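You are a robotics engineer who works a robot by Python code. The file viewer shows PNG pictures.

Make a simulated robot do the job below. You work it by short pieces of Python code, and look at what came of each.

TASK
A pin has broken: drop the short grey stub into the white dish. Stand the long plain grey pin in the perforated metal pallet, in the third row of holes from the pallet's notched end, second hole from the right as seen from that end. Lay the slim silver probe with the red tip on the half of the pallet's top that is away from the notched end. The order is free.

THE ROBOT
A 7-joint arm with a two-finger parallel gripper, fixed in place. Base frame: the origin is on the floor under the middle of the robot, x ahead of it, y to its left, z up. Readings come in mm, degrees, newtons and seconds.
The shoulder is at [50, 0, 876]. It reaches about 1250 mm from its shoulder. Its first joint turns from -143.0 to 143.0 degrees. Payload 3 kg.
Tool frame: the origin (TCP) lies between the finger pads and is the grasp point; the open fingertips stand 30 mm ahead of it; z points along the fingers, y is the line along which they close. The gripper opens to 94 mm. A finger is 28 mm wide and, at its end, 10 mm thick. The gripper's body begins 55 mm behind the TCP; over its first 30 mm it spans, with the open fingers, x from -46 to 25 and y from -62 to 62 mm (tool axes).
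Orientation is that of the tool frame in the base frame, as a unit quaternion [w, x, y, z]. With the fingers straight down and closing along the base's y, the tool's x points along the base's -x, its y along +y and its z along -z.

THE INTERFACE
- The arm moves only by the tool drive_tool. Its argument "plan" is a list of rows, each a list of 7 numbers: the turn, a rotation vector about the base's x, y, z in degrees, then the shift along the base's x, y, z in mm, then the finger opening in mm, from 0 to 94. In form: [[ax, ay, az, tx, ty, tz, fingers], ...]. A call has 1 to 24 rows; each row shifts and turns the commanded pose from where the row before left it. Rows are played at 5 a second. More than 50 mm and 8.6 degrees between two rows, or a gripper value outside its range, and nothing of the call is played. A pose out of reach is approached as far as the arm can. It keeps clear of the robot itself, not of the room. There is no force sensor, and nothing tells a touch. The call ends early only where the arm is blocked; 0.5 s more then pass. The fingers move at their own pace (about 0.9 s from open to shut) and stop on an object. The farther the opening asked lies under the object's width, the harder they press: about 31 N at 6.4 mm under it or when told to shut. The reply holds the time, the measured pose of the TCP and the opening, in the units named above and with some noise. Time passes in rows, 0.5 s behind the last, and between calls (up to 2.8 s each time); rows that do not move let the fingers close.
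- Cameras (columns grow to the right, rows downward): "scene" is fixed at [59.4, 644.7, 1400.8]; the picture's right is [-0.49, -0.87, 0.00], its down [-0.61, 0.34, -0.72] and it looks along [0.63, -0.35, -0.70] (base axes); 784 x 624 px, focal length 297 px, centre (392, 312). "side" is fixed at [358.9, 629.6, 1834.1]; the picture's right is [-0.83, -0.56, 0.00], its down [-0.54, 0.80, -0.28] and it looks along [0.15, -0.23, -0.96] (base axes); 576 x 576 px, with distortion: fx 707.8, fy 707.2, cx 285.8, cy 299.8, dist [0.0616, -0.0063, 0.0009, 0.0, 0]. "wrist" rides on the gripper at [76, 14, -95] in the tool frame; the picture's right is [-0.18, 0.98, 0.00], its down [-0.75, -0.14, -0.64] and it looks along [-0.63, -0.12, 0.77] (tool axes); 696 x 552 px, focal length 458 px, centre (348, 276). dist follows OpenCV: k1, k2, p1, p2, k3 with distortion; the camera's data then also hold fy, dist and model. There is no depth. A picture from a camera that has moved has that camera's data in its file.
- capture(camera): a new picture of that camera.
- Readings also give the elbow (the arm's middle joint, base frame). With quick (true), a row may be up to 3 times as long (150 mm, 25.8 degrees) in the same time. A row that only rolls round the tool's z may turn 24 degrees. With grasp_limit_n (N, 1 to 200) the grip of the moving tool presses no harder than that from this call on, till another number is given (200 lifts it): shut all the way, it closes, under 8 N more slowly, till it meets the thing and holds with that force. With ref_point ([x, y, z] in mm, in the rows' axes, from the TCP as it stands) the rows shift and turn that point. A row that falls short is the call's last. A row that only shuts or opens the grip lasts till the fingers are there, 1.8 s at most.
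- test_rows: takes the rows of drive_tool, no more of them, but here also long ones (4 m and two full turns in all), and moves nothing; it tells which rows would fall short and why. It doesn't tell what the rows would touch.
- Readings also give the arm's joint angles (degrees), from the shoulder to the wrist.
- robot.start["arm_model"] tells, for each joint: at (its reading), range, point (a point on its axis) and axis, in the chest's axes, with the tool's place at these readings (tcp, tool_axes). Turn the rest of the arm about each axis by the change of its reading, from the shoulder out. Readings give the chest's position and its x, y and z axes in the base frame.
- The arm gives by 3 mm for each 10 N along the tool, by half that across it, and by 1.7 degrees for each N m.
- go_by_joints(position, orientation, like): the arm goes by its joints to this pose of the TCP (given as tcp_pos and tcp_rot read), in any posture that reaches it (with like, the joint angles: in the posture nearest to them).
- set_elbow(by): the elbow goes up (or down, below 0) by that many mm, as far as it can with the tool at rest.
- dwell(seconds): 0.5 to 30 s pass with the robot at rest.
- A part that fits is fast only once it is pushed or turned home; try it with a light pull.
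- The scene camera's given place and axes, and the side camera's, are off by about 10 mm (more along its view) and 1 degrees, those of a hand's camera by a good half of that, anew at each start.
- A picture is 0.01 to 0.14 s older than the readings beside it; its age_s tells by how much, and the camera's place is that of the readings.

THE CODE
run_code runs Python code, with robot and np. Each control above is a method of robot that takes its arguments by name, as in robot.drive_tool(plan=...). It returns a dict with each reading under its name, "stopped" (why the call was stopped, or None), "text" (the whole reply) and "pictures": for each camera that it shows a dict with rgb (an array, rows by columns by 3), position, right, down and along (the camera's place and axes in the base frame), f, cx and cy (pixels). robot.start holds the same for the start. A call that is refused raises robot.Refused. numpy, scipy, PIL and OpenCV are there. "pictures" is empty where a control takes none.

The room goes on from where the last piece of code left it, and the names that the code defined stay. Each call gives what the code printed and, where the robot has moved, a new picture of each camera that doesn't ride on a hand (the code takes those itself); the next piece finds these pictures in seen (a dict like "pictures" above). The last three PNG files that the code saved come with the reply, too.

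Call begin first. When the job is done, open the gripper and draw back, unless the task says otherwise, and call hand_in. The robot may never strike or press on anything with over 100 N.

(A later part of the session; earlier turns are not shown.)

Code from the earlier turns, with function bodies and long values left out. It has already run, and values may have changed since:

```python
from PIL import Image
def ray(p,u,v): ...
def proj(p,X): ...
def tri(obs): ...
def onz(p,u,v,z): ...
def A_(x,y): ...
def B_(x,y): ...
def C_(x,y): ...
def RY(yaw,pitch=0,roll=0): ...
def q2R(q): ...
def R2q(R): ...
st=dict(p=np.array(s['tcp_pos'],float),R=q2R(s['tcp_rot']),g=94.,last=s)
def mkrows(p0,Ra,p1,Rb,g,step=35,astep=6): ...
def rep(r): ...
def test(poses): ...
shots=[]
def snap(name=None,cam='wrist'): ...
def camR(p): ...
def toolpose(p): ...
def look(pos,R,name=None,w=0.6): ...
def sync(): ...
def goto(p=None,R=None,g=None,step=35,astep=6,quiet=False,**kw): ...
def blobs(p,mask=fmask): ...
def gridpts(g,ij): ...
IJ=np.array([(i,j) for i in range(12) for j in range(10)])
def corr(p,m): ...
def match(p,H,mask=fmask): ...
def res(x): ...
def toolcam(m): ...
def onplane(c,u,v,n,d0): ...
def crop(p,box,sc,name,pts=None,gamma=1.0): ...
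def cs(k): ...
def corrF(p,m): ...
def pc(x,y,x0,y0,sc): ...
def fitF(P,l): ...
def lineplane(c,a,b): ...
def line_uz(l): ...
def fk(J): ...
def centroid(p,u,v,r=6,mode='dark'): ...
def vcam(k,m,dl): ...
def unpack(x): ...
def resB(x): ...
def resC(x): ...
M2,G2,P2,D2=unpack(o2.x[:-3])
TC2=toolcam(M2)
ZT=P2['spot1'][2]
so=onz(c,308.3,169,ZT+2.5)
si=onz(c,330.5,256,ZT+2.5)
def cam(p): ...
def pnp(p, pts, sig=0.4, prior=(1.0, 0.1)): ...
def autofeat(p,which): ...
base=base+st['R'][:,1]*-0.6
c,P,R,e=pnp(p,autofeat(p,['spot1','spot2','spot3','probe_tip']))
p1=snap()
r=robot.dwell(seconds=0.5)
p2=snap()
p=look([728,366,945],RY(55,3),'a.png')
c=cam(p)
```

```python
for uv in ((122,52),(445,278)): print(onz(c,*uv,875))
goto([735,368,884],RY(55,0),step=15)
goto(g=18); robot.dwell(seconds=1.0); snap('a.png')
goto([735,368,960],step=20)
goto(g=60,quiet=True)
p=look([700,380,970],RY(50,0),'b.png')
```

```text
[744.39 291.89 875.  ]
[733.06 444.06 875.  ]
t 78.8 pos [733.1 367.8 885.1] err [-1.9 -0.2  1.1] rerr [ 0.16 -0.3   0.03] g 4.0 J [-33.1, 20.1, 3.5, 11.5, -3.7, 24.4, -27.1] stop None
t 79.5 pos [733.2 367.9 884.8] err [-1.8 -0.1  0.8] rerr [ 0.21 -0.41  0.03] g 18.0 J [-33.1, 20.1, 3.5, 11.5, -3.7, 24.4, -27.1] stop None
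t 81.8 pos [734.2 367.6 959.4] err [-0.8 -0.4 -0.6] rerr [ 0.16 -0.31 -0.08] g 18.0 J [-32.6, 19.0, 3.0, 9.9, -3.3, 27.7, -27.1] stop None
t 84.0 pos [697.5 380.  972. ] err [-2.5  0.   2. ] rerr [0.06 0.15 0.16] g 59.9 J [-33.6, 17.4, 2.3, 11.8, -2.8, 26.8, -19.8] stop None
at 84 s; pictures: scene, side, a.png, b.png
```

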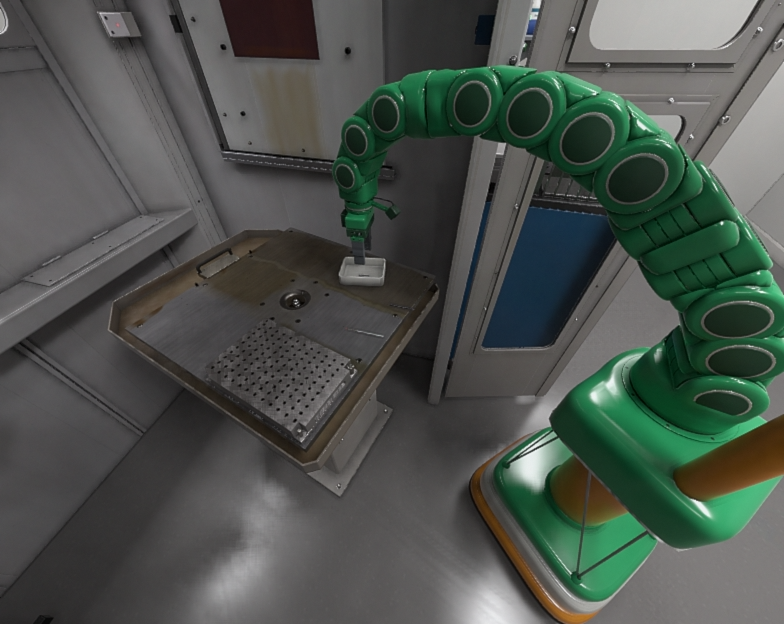

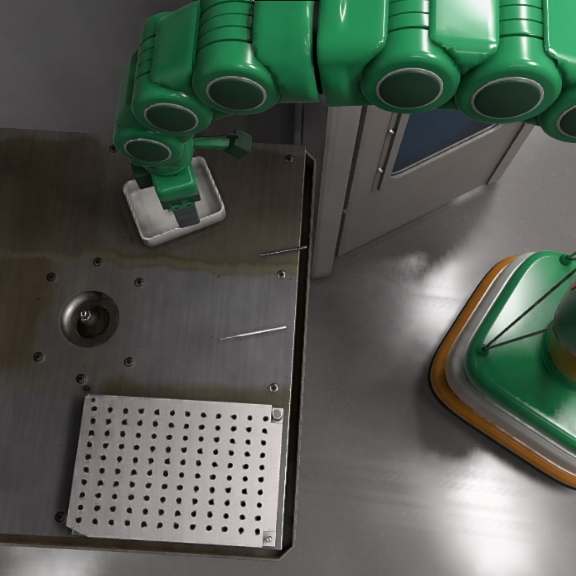

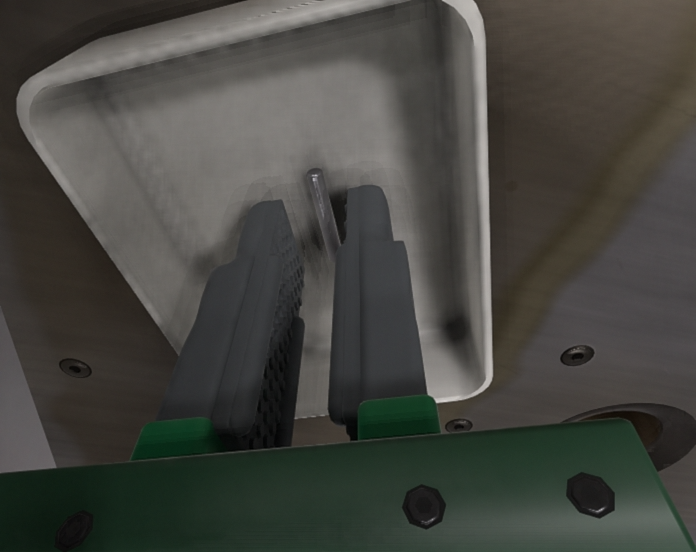

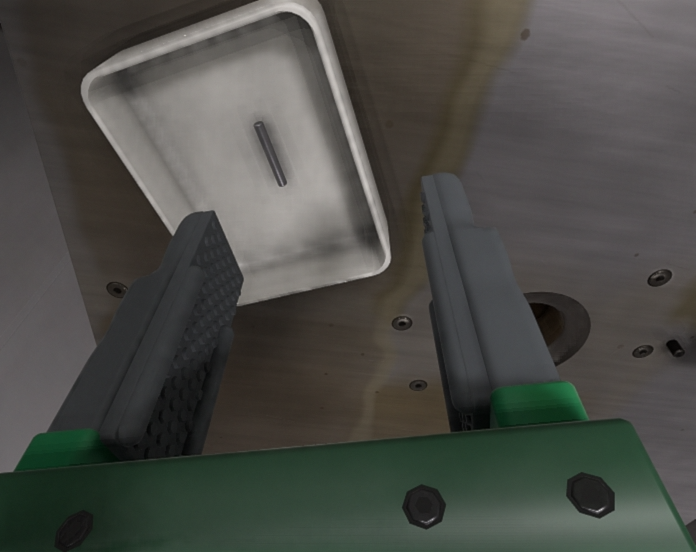

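```python
goto([540,380,980],RY(44.7,0),quiet=True)
po=P2['pin_out'].copy(); pi_=P2['pin_in'].copy(); a_=(pi_-po)/np.linalg.norm(pi_-po); yp=np.degrees(np.arctan2(a_[1],a_[0])); print(yp)
for th in (25,30,35,40):
    R=RY(yp-180,-th)
    print(th); test([([540,380,980],RY(-45,0)),([540,350,980],RY(yp-180,0)),(po+[0,0,50]-R[:,2]*25,R),(po-R[:,2]*25,R)])
    test([([540,380,980],RY(135,0)),([540,350,980],RY(yp+180,0)),(po+[0,0,50]-R[:,2]*25,R),(po-R[:,2]*25,R)])
```

```text
44.66773482906518
25
every row is in reach
every row is in reach
30
every row is in reach
every row is in reach
35
every row is in reach
every row is in reach
40
every row is in reach
every row is in reach
at 85 s; pictures: scene, side
```

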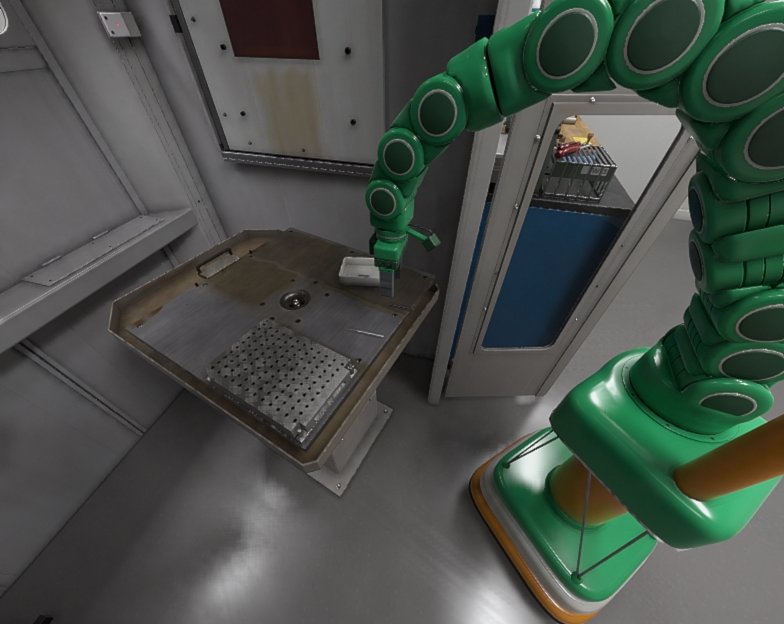

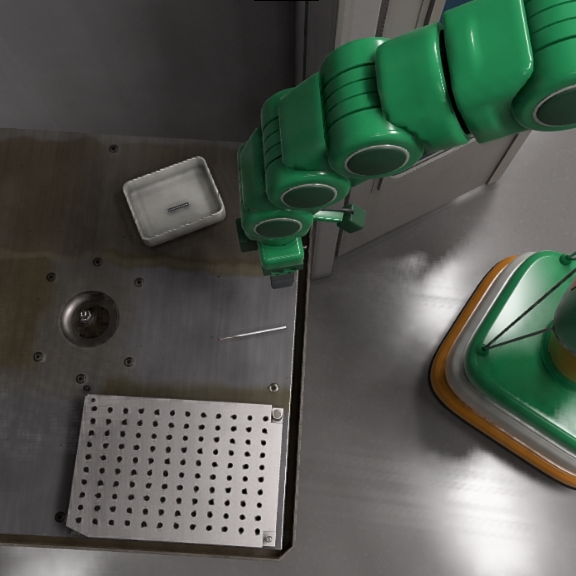

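```python
po[2]=pi_[2]=ZT+2.5
goto([530,380,980],RY(-45,0),astep=8,quiet=True)
goto([525,340,980],RY(yp-180,0),astep=8)
TH=38; Rg=RY(yp-180,-TH)
Pg=po+9*a_-Rg@np.array([4,0,31.3]); print(Pg)
goto(Pg+[0,0,90],Rg,g=40)
p=look(Pg+[0,0,40],Rg,'a.png'); print(p['read']['elbow'])
crop(p,(0,0,696,450),2,'b.png',gamma=.7,pts=proj(cam(p),np.array(list(P2.values()))));
```

```text
t 91.0 pos [524.3 341.4 980.9] err [-0.7  1.4  0.9] rerr [-0.34  0.23  0.25] g 59.9 J [-15.9, 8.0, -20.8, 22.1, 40.9, 22.4, 152.2] stop None
[528.14 301.68 863.26]
t 92.9 pos [528.3 301.6 955. ] err [ 0.16 -0.08  1.74] rerr [-0.22  0.25  0.45] g 39.9 J [-28.4, 4.9, 12.6, 34.7, 32.9, -3.7, 114.9] stop None
t 94.4 pos [527.2 301.9 906.4] err [-0.94  0.22  3.14] rerr [-0.3   0.26  0.27] g 39.9 J [-27.9, 6.8, 17.3, 35.5, 26.8, -6.9, 112.2] stop None
[382.4, 51.2, 1315.8]
at 94 s; pictures: scene, side, a.png, b.png
```

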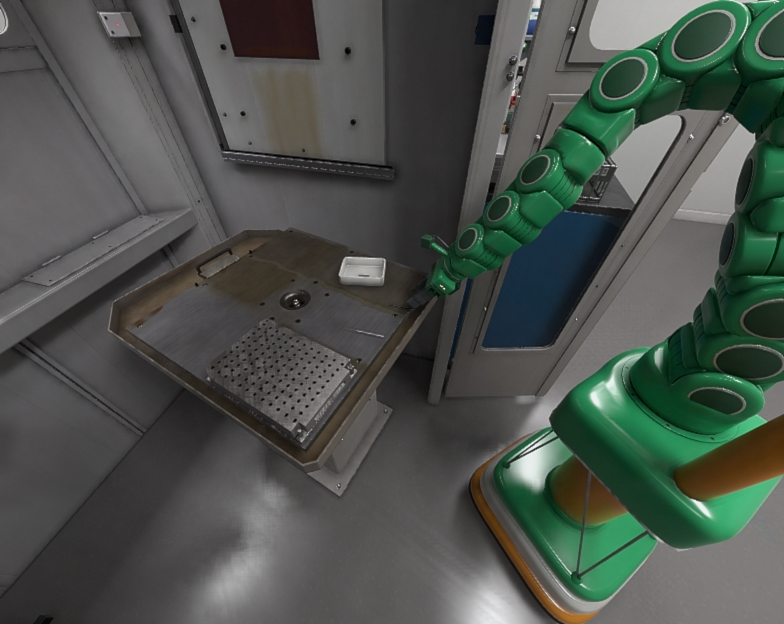

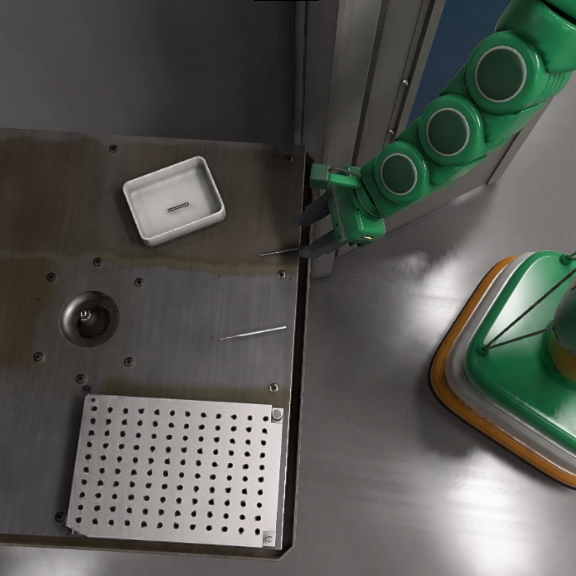

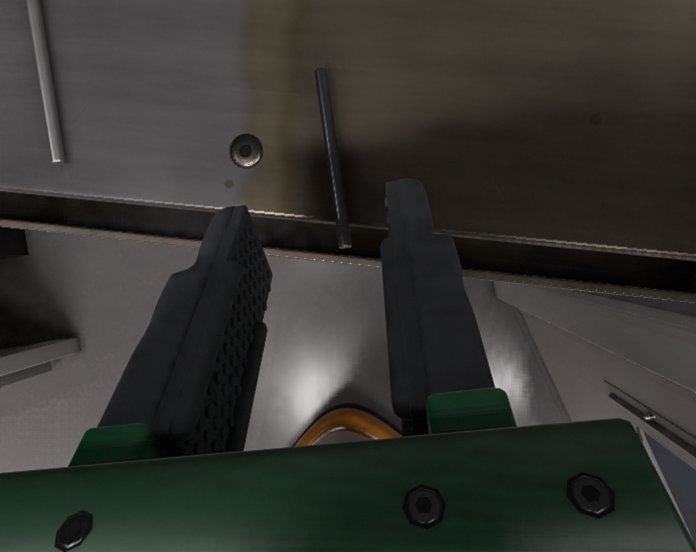

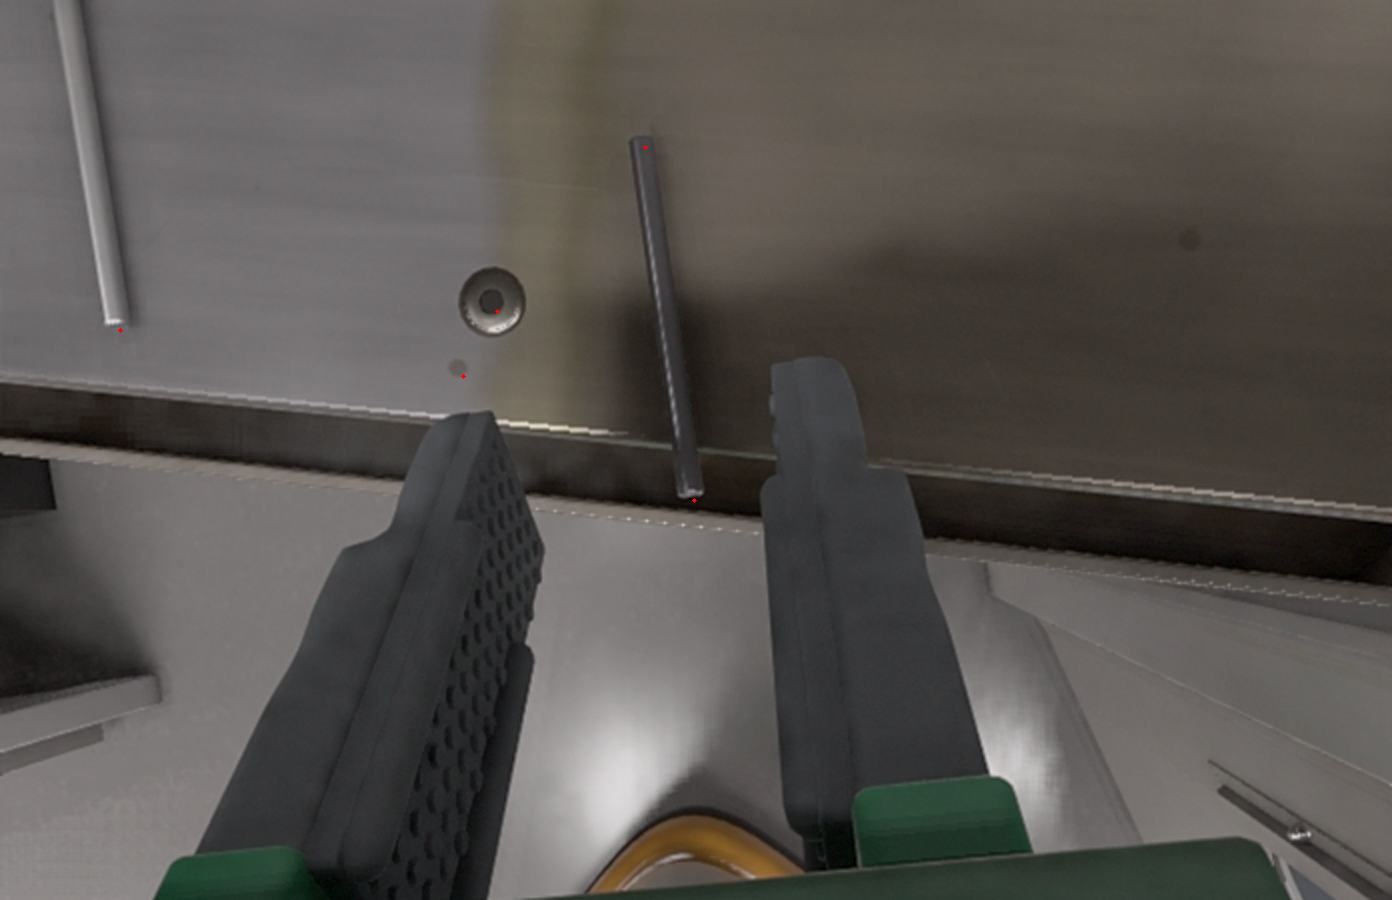

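```python
ob4=[(vcam(k,M2,D2[k]),*centroid(shots[k],*uv,r=8)) for k,uv in ((2,(77,212)),(13,(25,282)),(15,(212,417)),(19,(12,204)))]
print(tri(ob4))
P2['spot4']=np.mean([onz(*o_,ZT) for o_ in ob4],0); print(P2['spot4'])
def pinpose(p,guess_off=np.zeros(2),extra=[]):
    c=cam(p); pts=[]
    for n,r_ in (('spot1',9),('spot4',10),('bolt',7)):
        uv=proj(c,P2[n])+guess_off
        if uv[0]<12 or uv[0]>683: continue
        pts.append((P2[n],np.array(centroid(p,*uv,r=r_))))
    return pnp(p,pts+extra,prior=(1.5,0.1)),pts
(c,P,R,e),pts=pinpose(p,np.array([-3,-4.5]),[(P2['probe_end'],np.array([57.8,161]))])
print(e,P-st['p'],[ (proj(c,X)-uv) for X,uv in pts])
print(onz(c,320.4,68,ZT+2.5),onz(c,344.8,247.5,ZT+2.5),po,pi_)
off=P-st['p']
goto(Pg-off+[0,0,12],Rg,g=20,step=10)
p=look(st['p'],Rg,'a.png'); print(p['read']['elbow'])
(c,P,R,e),pts=pinpose(p,np.array([-3,-4.5])); print(e,P-Pg,[ (proj(c,X)-uv) for X,uv in pts])
crop(p,(150,50,450,350),4,'b.png',gamma=.6,pts=proj(c,np.array(list(P2.values()))));
```

```text
(array([636.33, 257.64, 841.66]), [8.890635902099076, 25.40358091212855, 7.977283696784289, 8.66487958646476])
[638.92 256.23 838.56]
3.2576141042688684 [ 0.19 -2.17  6.36] [array([-0.53,  0.88]), array([ 0.18, -8.61]), array([-0.23,  2.71])]
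[589.44 360.48 841.06] [538.37 309.34 841.06] [537.68 311.11 841.06] [587.09 359.96 841.06]
t 95.5 pos [527.7 304.7 869.9] err [-0.24  0.85  1.  ] rerr [0.17 0.06 0.28] g 20.3 J [-27.5, 8.4, 19.9, 35.9, 20.1, -8.7, 113.1] stop None
t 96.4 pos [527.5 304.7 869.8] err [-0.44  0.85  0.9 ] rerr [0.11 0.04 0.14] g 20.3 J [-27.5, 8.4, 19.9, 35.9, 20.1, -8.7, 113.1] stop None
[405.6, 45.8, 1282.4]
0.7791564129128857 [-0.42  2.01  5.59] [array([-0.79, -0.63]), array([0.84, 0.84])]
at 96 s; pictures: scene, side, a.png, b.png
```

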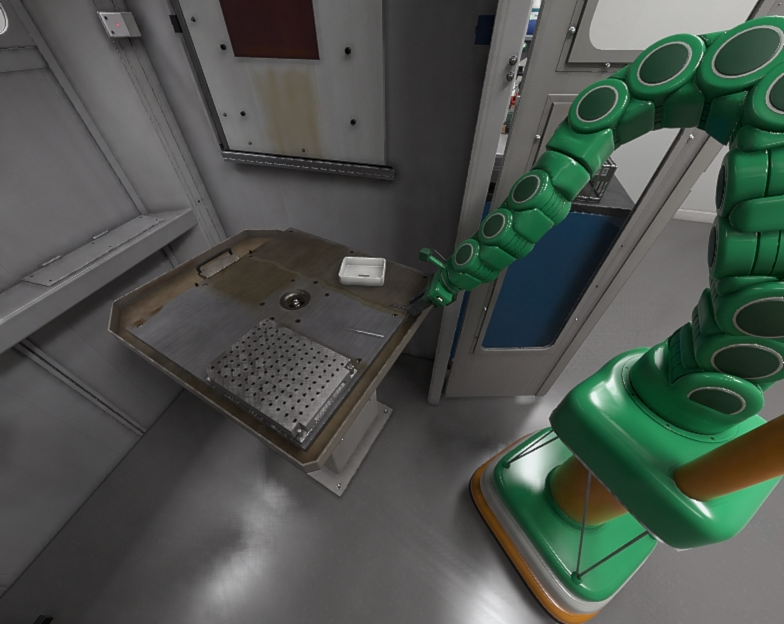

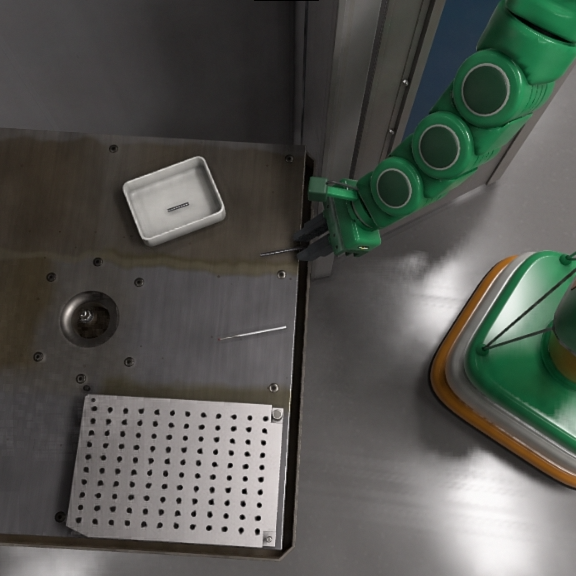

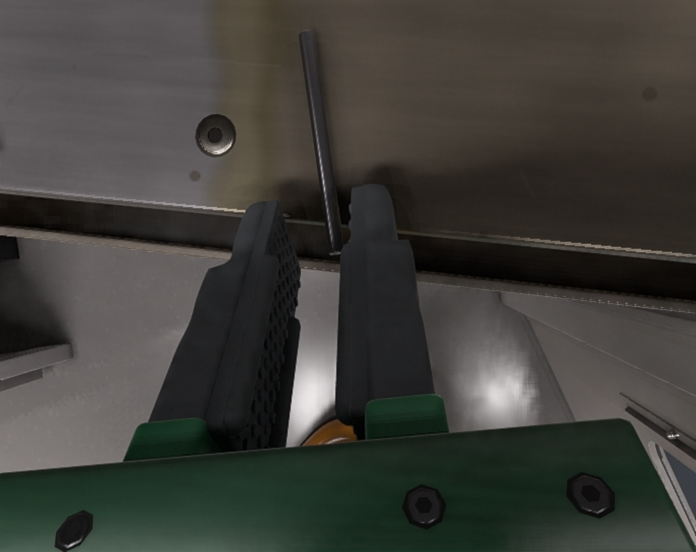

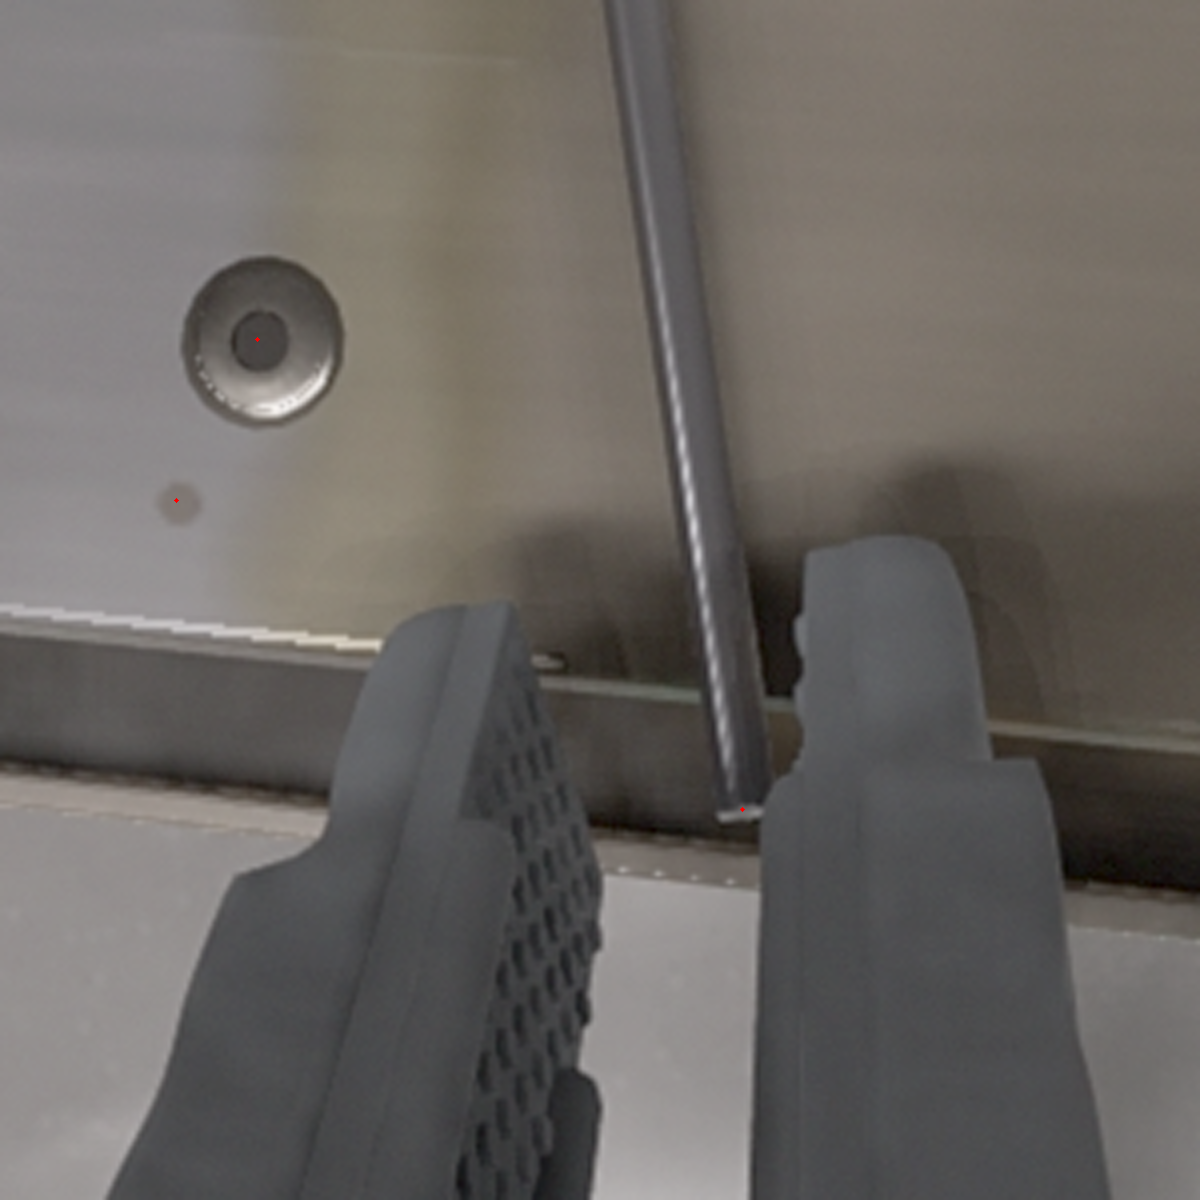

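```python
for o_ in ob4: print(onz(*o_,ZT))
pa,pb=shots[-2],shots[-1]
print(pa['cmd'][0],pb['cmd'][0])
def feats(p,d):
    return [(P2[n],np.array(centroid(p,*uv,r=r_)) if r_ else np.array(uv)) for n,(uv,r_) in d.items()]
P2['pin_in'][2]=P2['pin_out'][2]=ZT+2.8
fa=feats(pa,dict(spot1=((228.5,183.5),8),bolt=((245.5,150.2),0),probe_end=((57.8,161),0),pin_in=((320.4,68.3),0),pin_out=((344.8,247.3),0)))
fb=feats(pb,dict(spot1=((194.5,175.5),9),bolt=((215.2,135),0),pin_in=((306.8,31.5),0),pin_out=((335.5,254.3),0)))
for p_,f_,s4 in ((pa,fa,(594.5,119.5)),(pb,fb,(649.5,94))):
    c,P,R,e=pnp(p_,f_,prior=(2,0.1)); print(e,P-p_['cmd'][0],P-toolpose(p_)[0],P-Pg,onz(c,*centroid(p_,*s4,r=11),ZT),'pin in tool',R.T@(po-P),R.T@(pi_-P))
    print([proj(c,X)-uv for X,uv in f_])
crop(pb,(270,15,350,95),10,'a.png',gamma=.6,pts=proj(c,P2['pin_in']));
```

```text
[630.57 264.25 838.56]
[663.76 232.06 838.56]
[630.62 264.22 838.56]
[630.74 264.39 838.56]
[528.14 301.68 903.26] [527.94 303.85 868.9 ]
0.5918999939476932 [-1.2  -0.57  1.24] [-0.79 -1.45 -1.06] [-1.2  -0.57 41.24] [630.12 264.76 838.56] pin in tool [-27.08   0.72  59.22] [ 27.96   1.03 101.61]
[array([0.53, 0.05]), array([0.26, 0.63]), array([-0.98, -0.16]), array([-0.08,  0.17]), array([-0.08, -1.32])]
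0.4615288890423237 [-0.07  0.55 -0.84] [-0.79 -0.43 -2.24] [-0.27  2.73  4.8 ] [629.72 265.94 838.56] pin in tool [-7.45  2.37 28.45] [47.24  2.91 71.29]
[array([-0.12,  0.13]), array([-0.33,  0.11]), array([-0.02,  0.16]), array([ 0.96, -0.78])]
at 96 s; pictures: a.png
```

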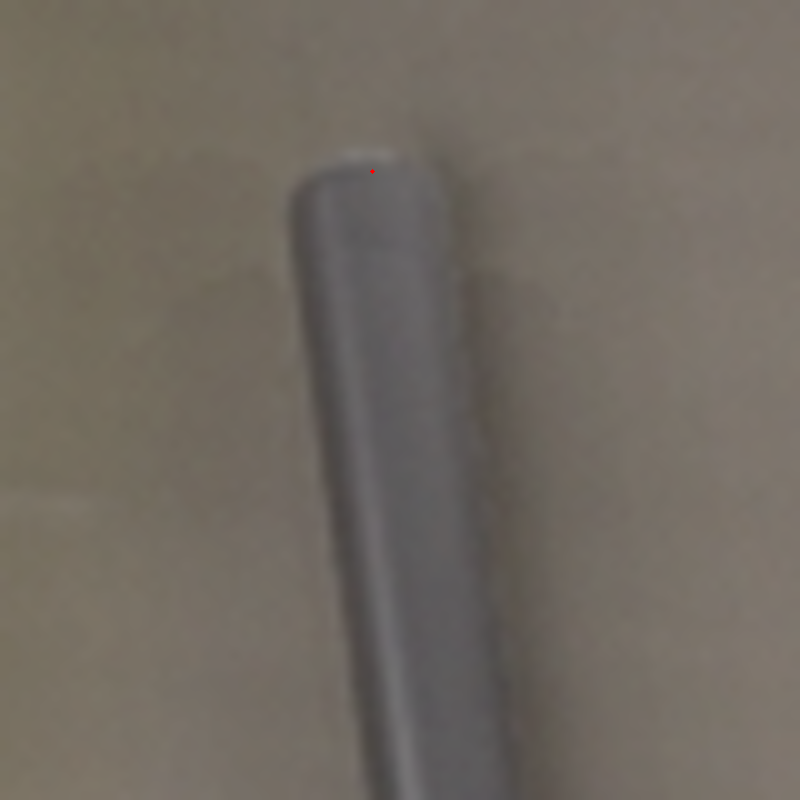

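```python
P2['spot4']=np.array([630.64,264.29,ZT])
fb2=fb+[(P2['spot4'],np.array(centroid(pb,649.5,94,r=11)))]
c,P,R,e=pnp(pb,fb2,prior=(2,0.1)); print(e,P-Pg,R.T@(po-P),R.T@(pi_-P))
last_c,last_cmd=c,st['p'].copy()
def track(p):
    global last_c,last_cmd
    c0=dict(last_c); c0['position']=last_c['position']+(st['p']-last_cmd)
    pts=[(P2[n],np.array(centroid(p,*proj(c0,P2[n]),r=r_))) for n,r_ in (('spot1',10),('spot4',12),('bolt',10))]
    c,P,R,e=pnp(p,pts,prior=(2,0.1)); last_c,last_cmd=c,st['p'].copy()
    print('e %.2f'%e,'P-Pg',P-Pg,'pin',R.T@(po-P),R.T@(pi_-P)); return c,P,R
d=Pg-P
goto(st['p']+[d[0],d[1],0],g=20,quiet=True)
goto(g=13,quiet=True)
p=look(st['p'],Rg); c,P,R=track(p)
p=look(st['p']+(Pg-P)+[0,0,2.0],Rg); c,P,R=track(p)
crop(p,(150,50,450,350),4,'b.png',gamma=.6,pts=proj(c,np.array(list(P2.values()))));
```

```text
1.053058541589497 [-0.43  1.93  6.69] [-8.07  1.85 30.37] [46.63  2.18 73.2 ]
t 98.5 pos [528.5 303.6 870.5] err [0.13 1.67 1.6 ] rerr [-0.07  0.36  0.24] g 12.9 J [-27.4, 8.4, 19.6, 35.8, 20.6, -8.6, 113.1] stop None
e 0.79 P-Pg [-0.11  0.03  6.33] pin [-6.82  0.27 30.81] [48.11  0.64 73.35]
t 99.7 pos [527.6 303.1 864.9] err [-0.88  1.21  0.33] rerr [-0.07  0.36  0.24] g 12.9 J [-27.4, 8.6, 20.0, 35.9, 20.0, -8.8, 112.8] stop None
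e 0.67 P-Pg [0.08 0.15 1.44] pin [-3.93  0.2  26.82] [51.1   0.55 69.23]
at 100 s; pictures: scene, side, b.png
```

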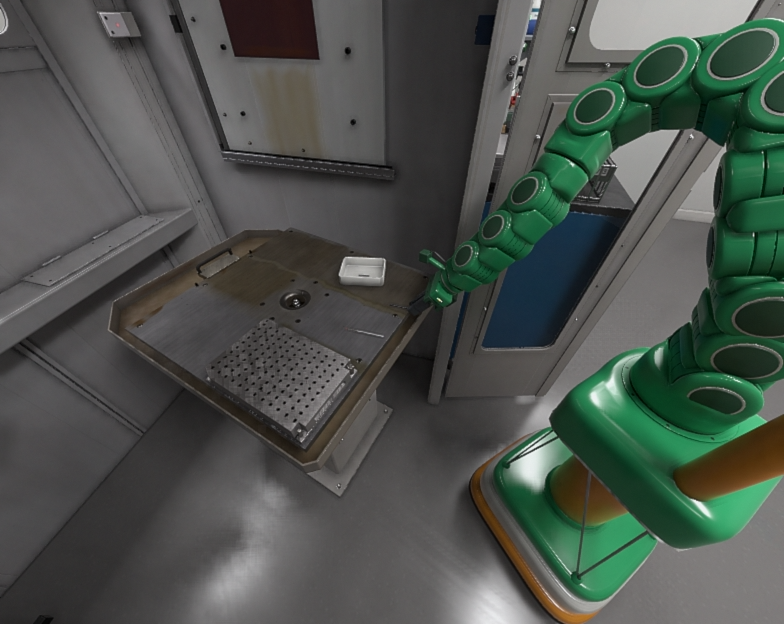

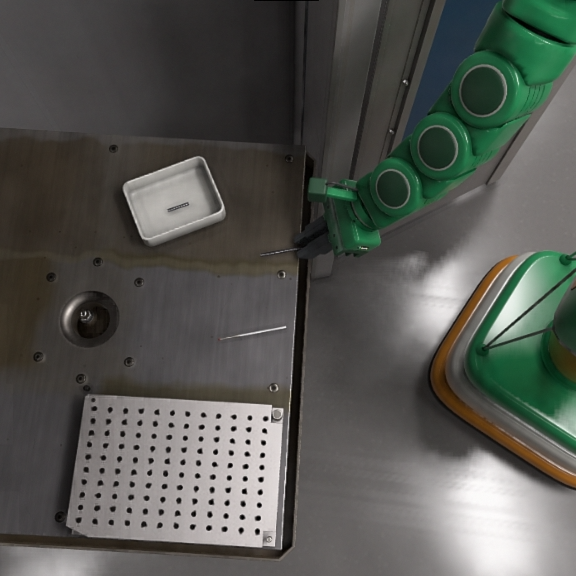

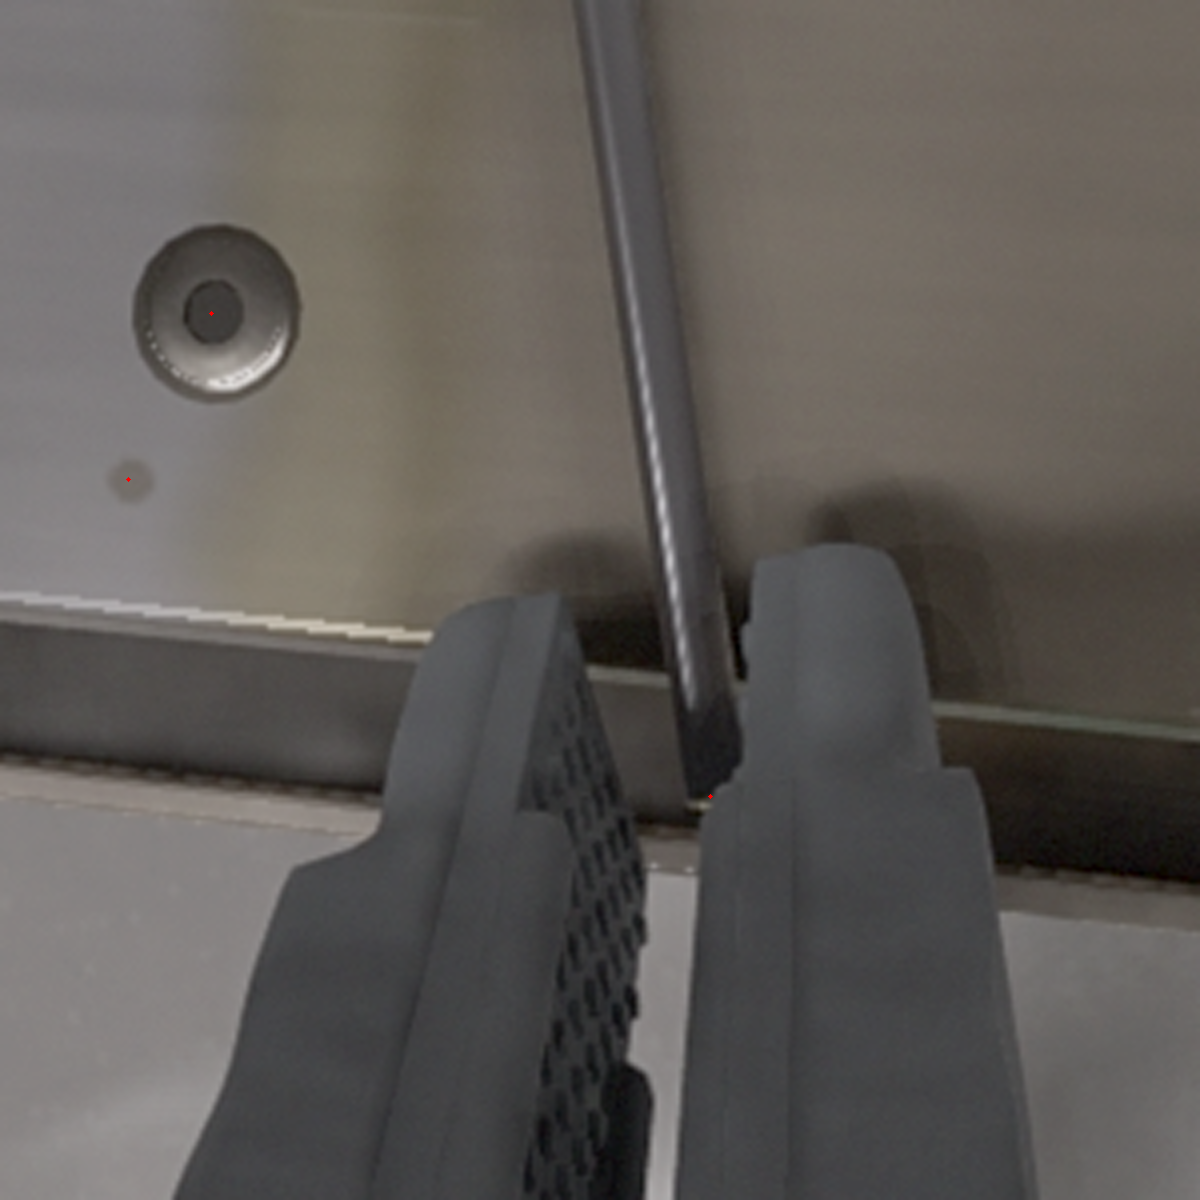

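```python
for dz in (1.0,0.8):
    p=look(st['p']-[0,0,dz],Rg); c,P,R=track(p)
crop(p,(150,0,450,300),4,'b.png',gamma=.6,pts=proj(c,np.array(list(P2.values()))));
```

```text
t 100.6 pos [527.8 303.2 864.3] err [-0.68  1.31  0.73] rerr [-0.07  0.36  0.24] g 12.9 J [-27.4, 8.7, 20.1, 35.9, 19.9, -8.8, 112.7] stop None
e 0.78 P-Pg [0.22 0.21 0.82] pin [-3.67  0.15 26.24] [51.36  0.54 68.65]
t 101.7 pos [527.7 304.  864.1] err [-0.78  2.11  1.33] rerr [-0.07  0.36  0.24] g 12.9 J [-27.4, 8.7, 20.1, 35.9, 19.9, -8.8, 112.7] stop None
e 0.60 P-Pg [0.26 0.18 0.42] pin [-3.43  0.1  25.92] [51.6   0.46 68.33]
at 102 s; pictures: scene, side, b.png
```

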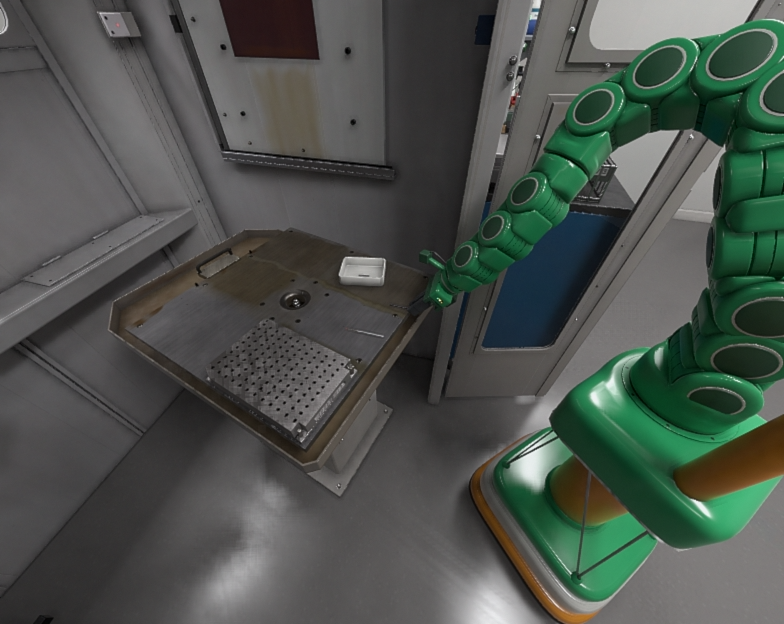

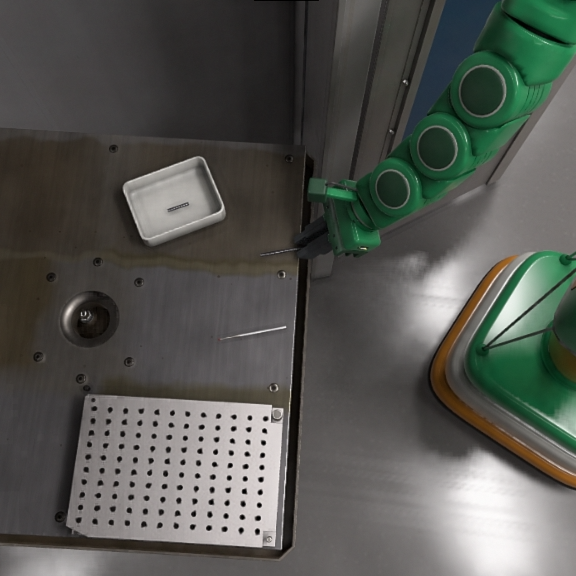

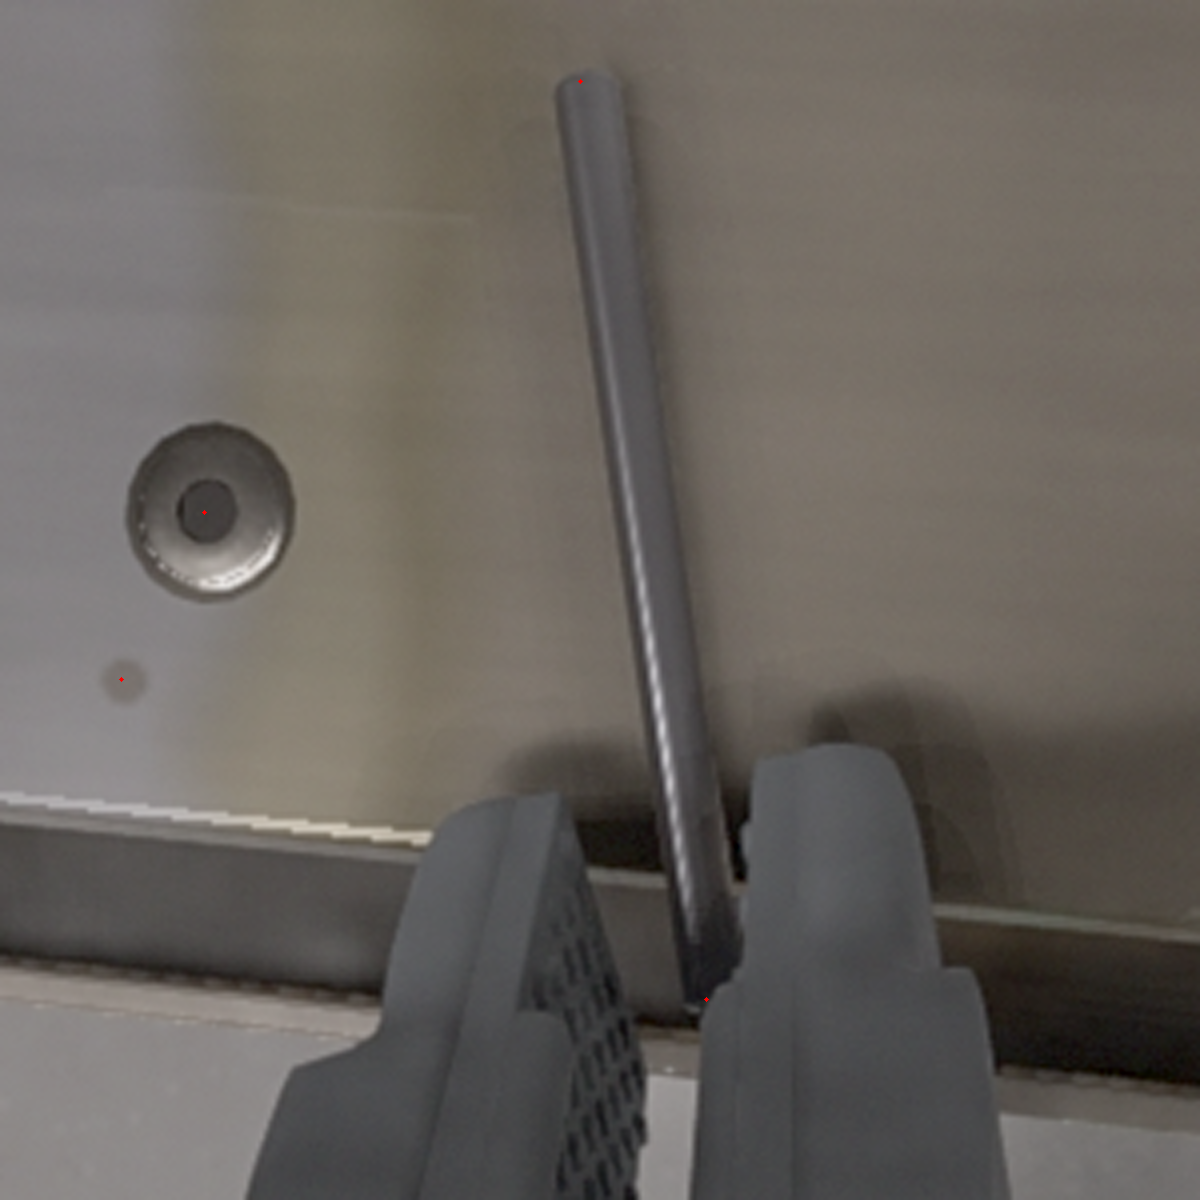

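```python
goto(g=0,grasp_limit_n=20); r=robot.dwell(seconds=0.8); rep(r)
pg1=snap(); cg,Pgr,Rgr=track(pg1)
pg2=look(st['p']+[0,0,6],Rg); track(pg2)
Image.fromarray(np.hstack([crop(q,(250,0,390,260),4,None,gamma=.6) for q in (pg1,pg2)])).save('a.png')
```

```text
t 102.5 pos [528.  304.3 863.4] err [-0.48  2.41  0.63] rerr [-0.07  0.36  0.24] g 3.6 J [-27.4, 8.7, 20.2, 35.9, 19.9, -8.9, 112.7] stop None
t 103.3 pos [528.1 304.2 863.4] err [-0.38  2.31  0.63] rerr [-0.07  0.36  0.24] g 3.8 J [-27.4, 8.7, 20.2, 35.9, 19.8, -8.9, 112.7] stop None
e 0.78 P-Pg [-0.36  0.71 -0.01] pin [-3.17  0.88 25.62] [51.76  1.23 68.16]
t 104.4 pos [526.5 302.2 870.3] err [-1.98  0.31  1.53] rerr [-0.07  0.36  0.24] g 3.8 J [-27.4, 8.4, 19.7, 35.9, 20.8, -8.6, 112.8] stop None
e 0.87 P-Pg [-1.02  0.08  6.55] pin [-6.45  0.93 31.36] [48.51  1.25 73.87]
at 104 s; pictures: scene, side, a.png
```

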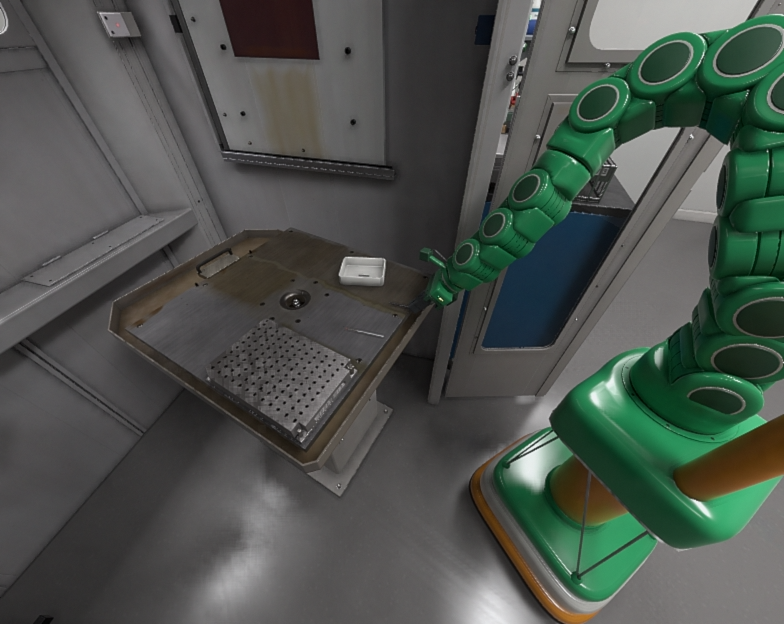

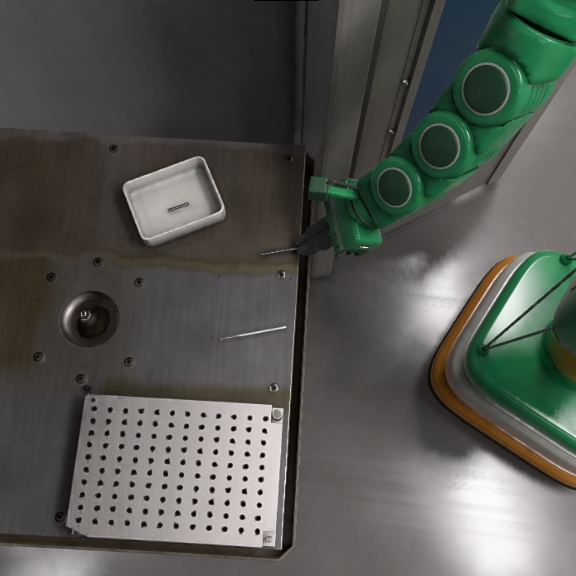

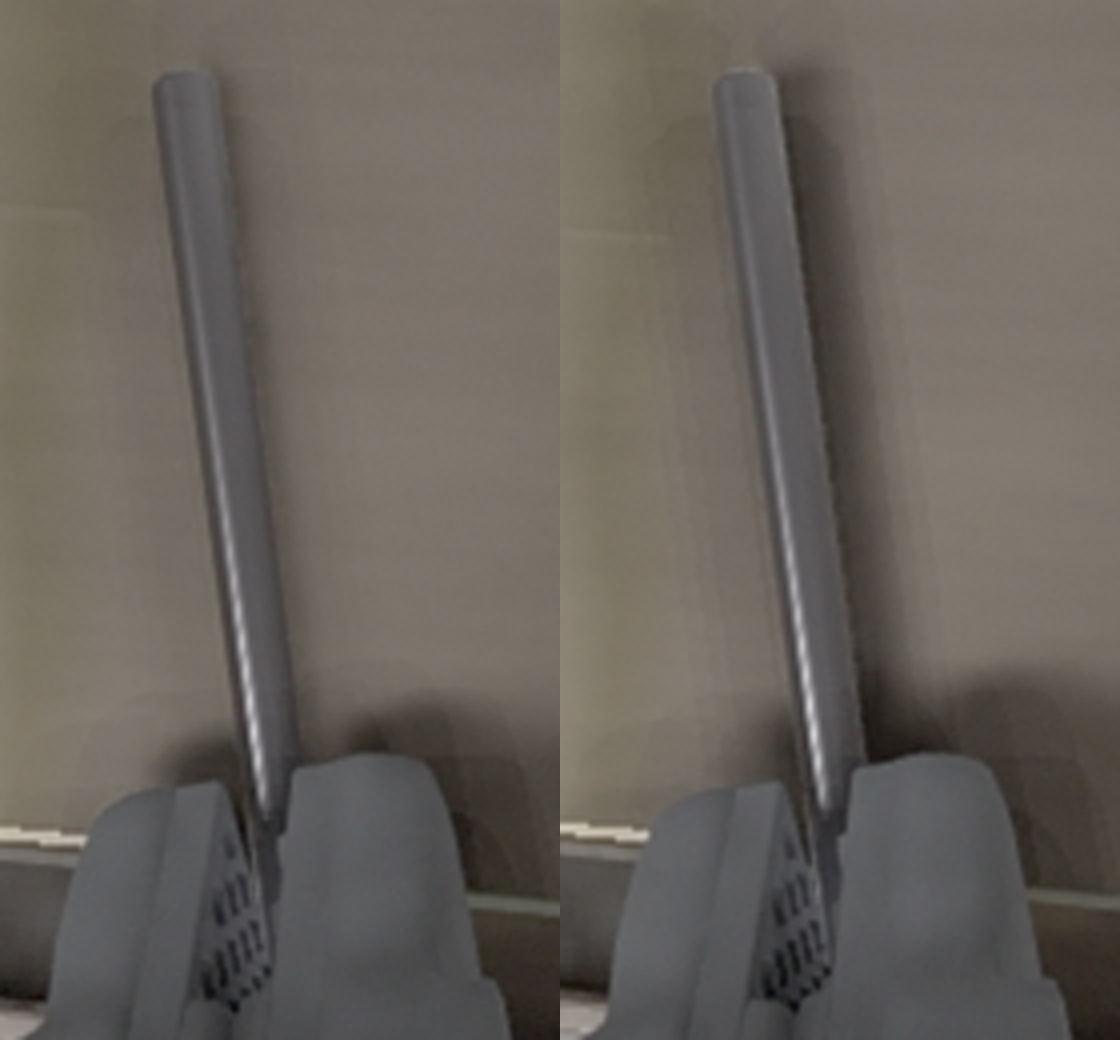

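```python
tipW=onz(cg,296.0,18.8,ZT+2.8); tipT=Rgr.T@(tipW-Pgr); print(tipT, onplane(TC2,296.0,18.8,[0,1,0],0))
dT=Rgr.T@a_; print(dT, np.degrees(np.arctan2(dT[2],dT[0])))
goto(Pg+[10,10,80],Rg,step=15)
goto([550,390,990],RY(yp-180,0),step=20,astep=4)
goto([550,420,990],RY(-45,0),astep=6,quiet=True)
goto([540,470,990],RY(35,0),astep=6)
p=snap('a.png')
H=gridpts(G2,[2,1]); print(H)
Ri=RY(35,90-TH)
test([(H+[0,0,50]-Ri@tipT,Ri),(H+[0,0,-38]-Ri@tipT,Ri)])
```

```text
[51.99  0.97 67.96] [50.88  0.   74.71]
[0.79 0.   0.61] 37.75812188236421
t 106.0 pos [538.3 311.5 946.3] err [ 0.16 -0.18  3.04] rerr [-0.12  0.22  0.19] g 3.8 J [-29.5, 5.6, 12.8, 34.2, 31.8, -3.8, 116.0] stop None
t 108.6 pos [550.2 390.  991.7] err [0.2 0.  1.7] rerr [-0.06 -0.15  0.25] g 3.8 J [-11.1, 9.6, -23.2, 18.0, 41.2, 24.7, 159.5] stop None
t 115.4 pos [539.1 471.1 993.3] err [-0.9  1.1  3.3] rerr [ 0.14 -0.07  0.02] g 3.8 J [-21.2, 12.6, -17.9, 15.6, 28.5, 25.3, 2.5] stop None
[466.91 594.33 878.92]
every row is in reach
at 115 s; pictures: scene, side, a.png
```

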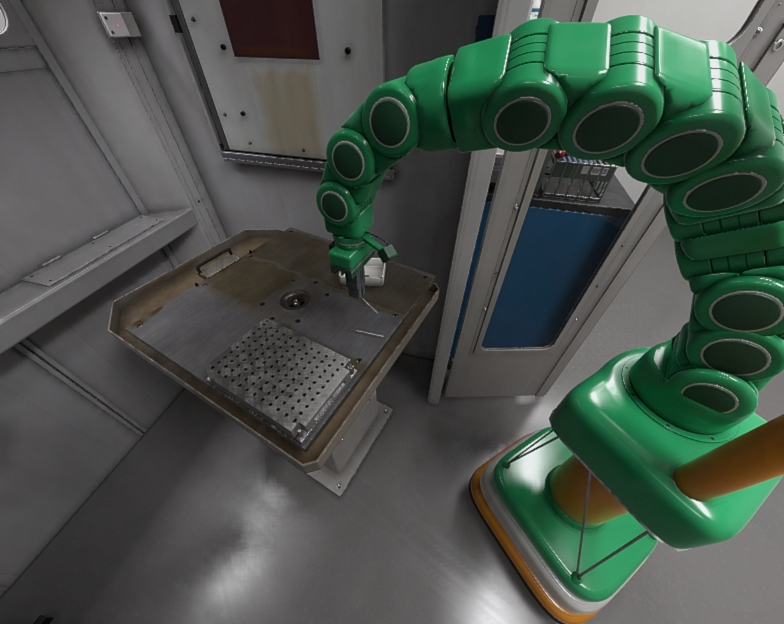

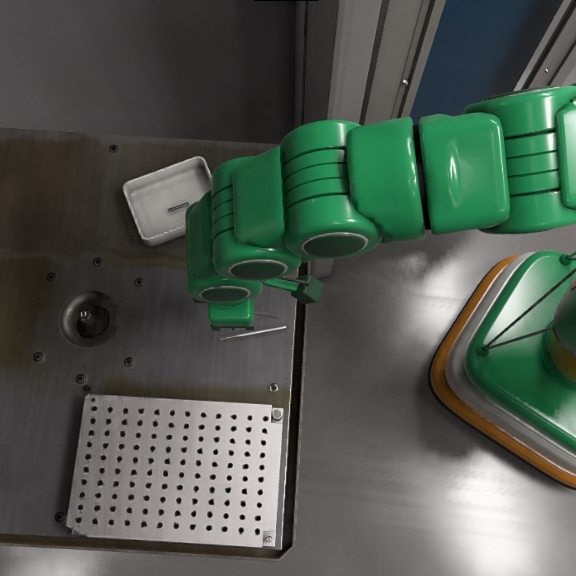

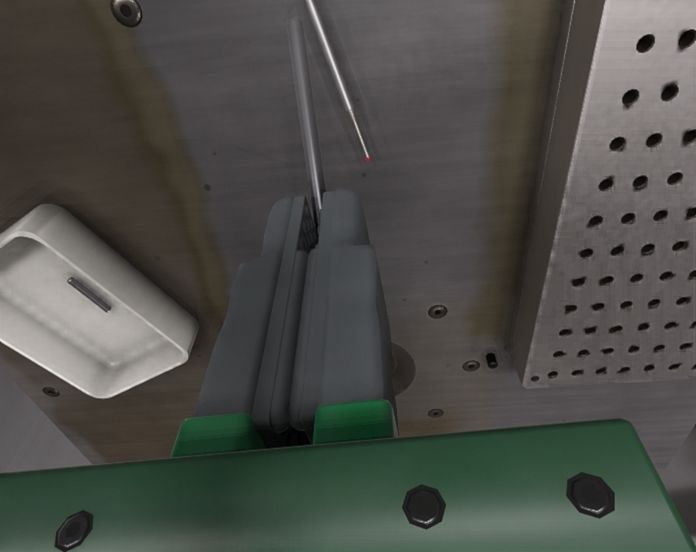

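```python
Ri=RY(33,52.2)
print(Ri@dT)
goto(H+[0,0,60]-Ri@tipT,Ri,step=20,astep=4)
p=look(H+[0,0,25]-Ri@tipT,Ri,'a.png'); print(p['read']['elbow'])
crop(p,(100,0,600,200),3,'b.png',gamma=.7,pts=proj(cam(p),gridpts(G2,IJ)));
```

```text
[-0.  0. -1.]
t 118.8 pos [ 450.3  583.4 1023.5] err [1.17 1.77 1.85] rerr [ 0.21 -0.12  0.21] g 3.7 J [-52.4, 7.6, -21.6, 28.1, 46.4, -0.1, 6.6] stop None
t 120.1 pos [450.7 583.6 988.5] err [1.57 1.97 1.85] rerr [ 0.21 -0.12  0.21] g 3.7 J [-54.2, 8.7, -19.9, 28.7, 45.8, -2.1, 6.5] stop None
[125.1, 369.1, 1318.2]
at 120 s; pictures: scene, side, a.png, b.png
```

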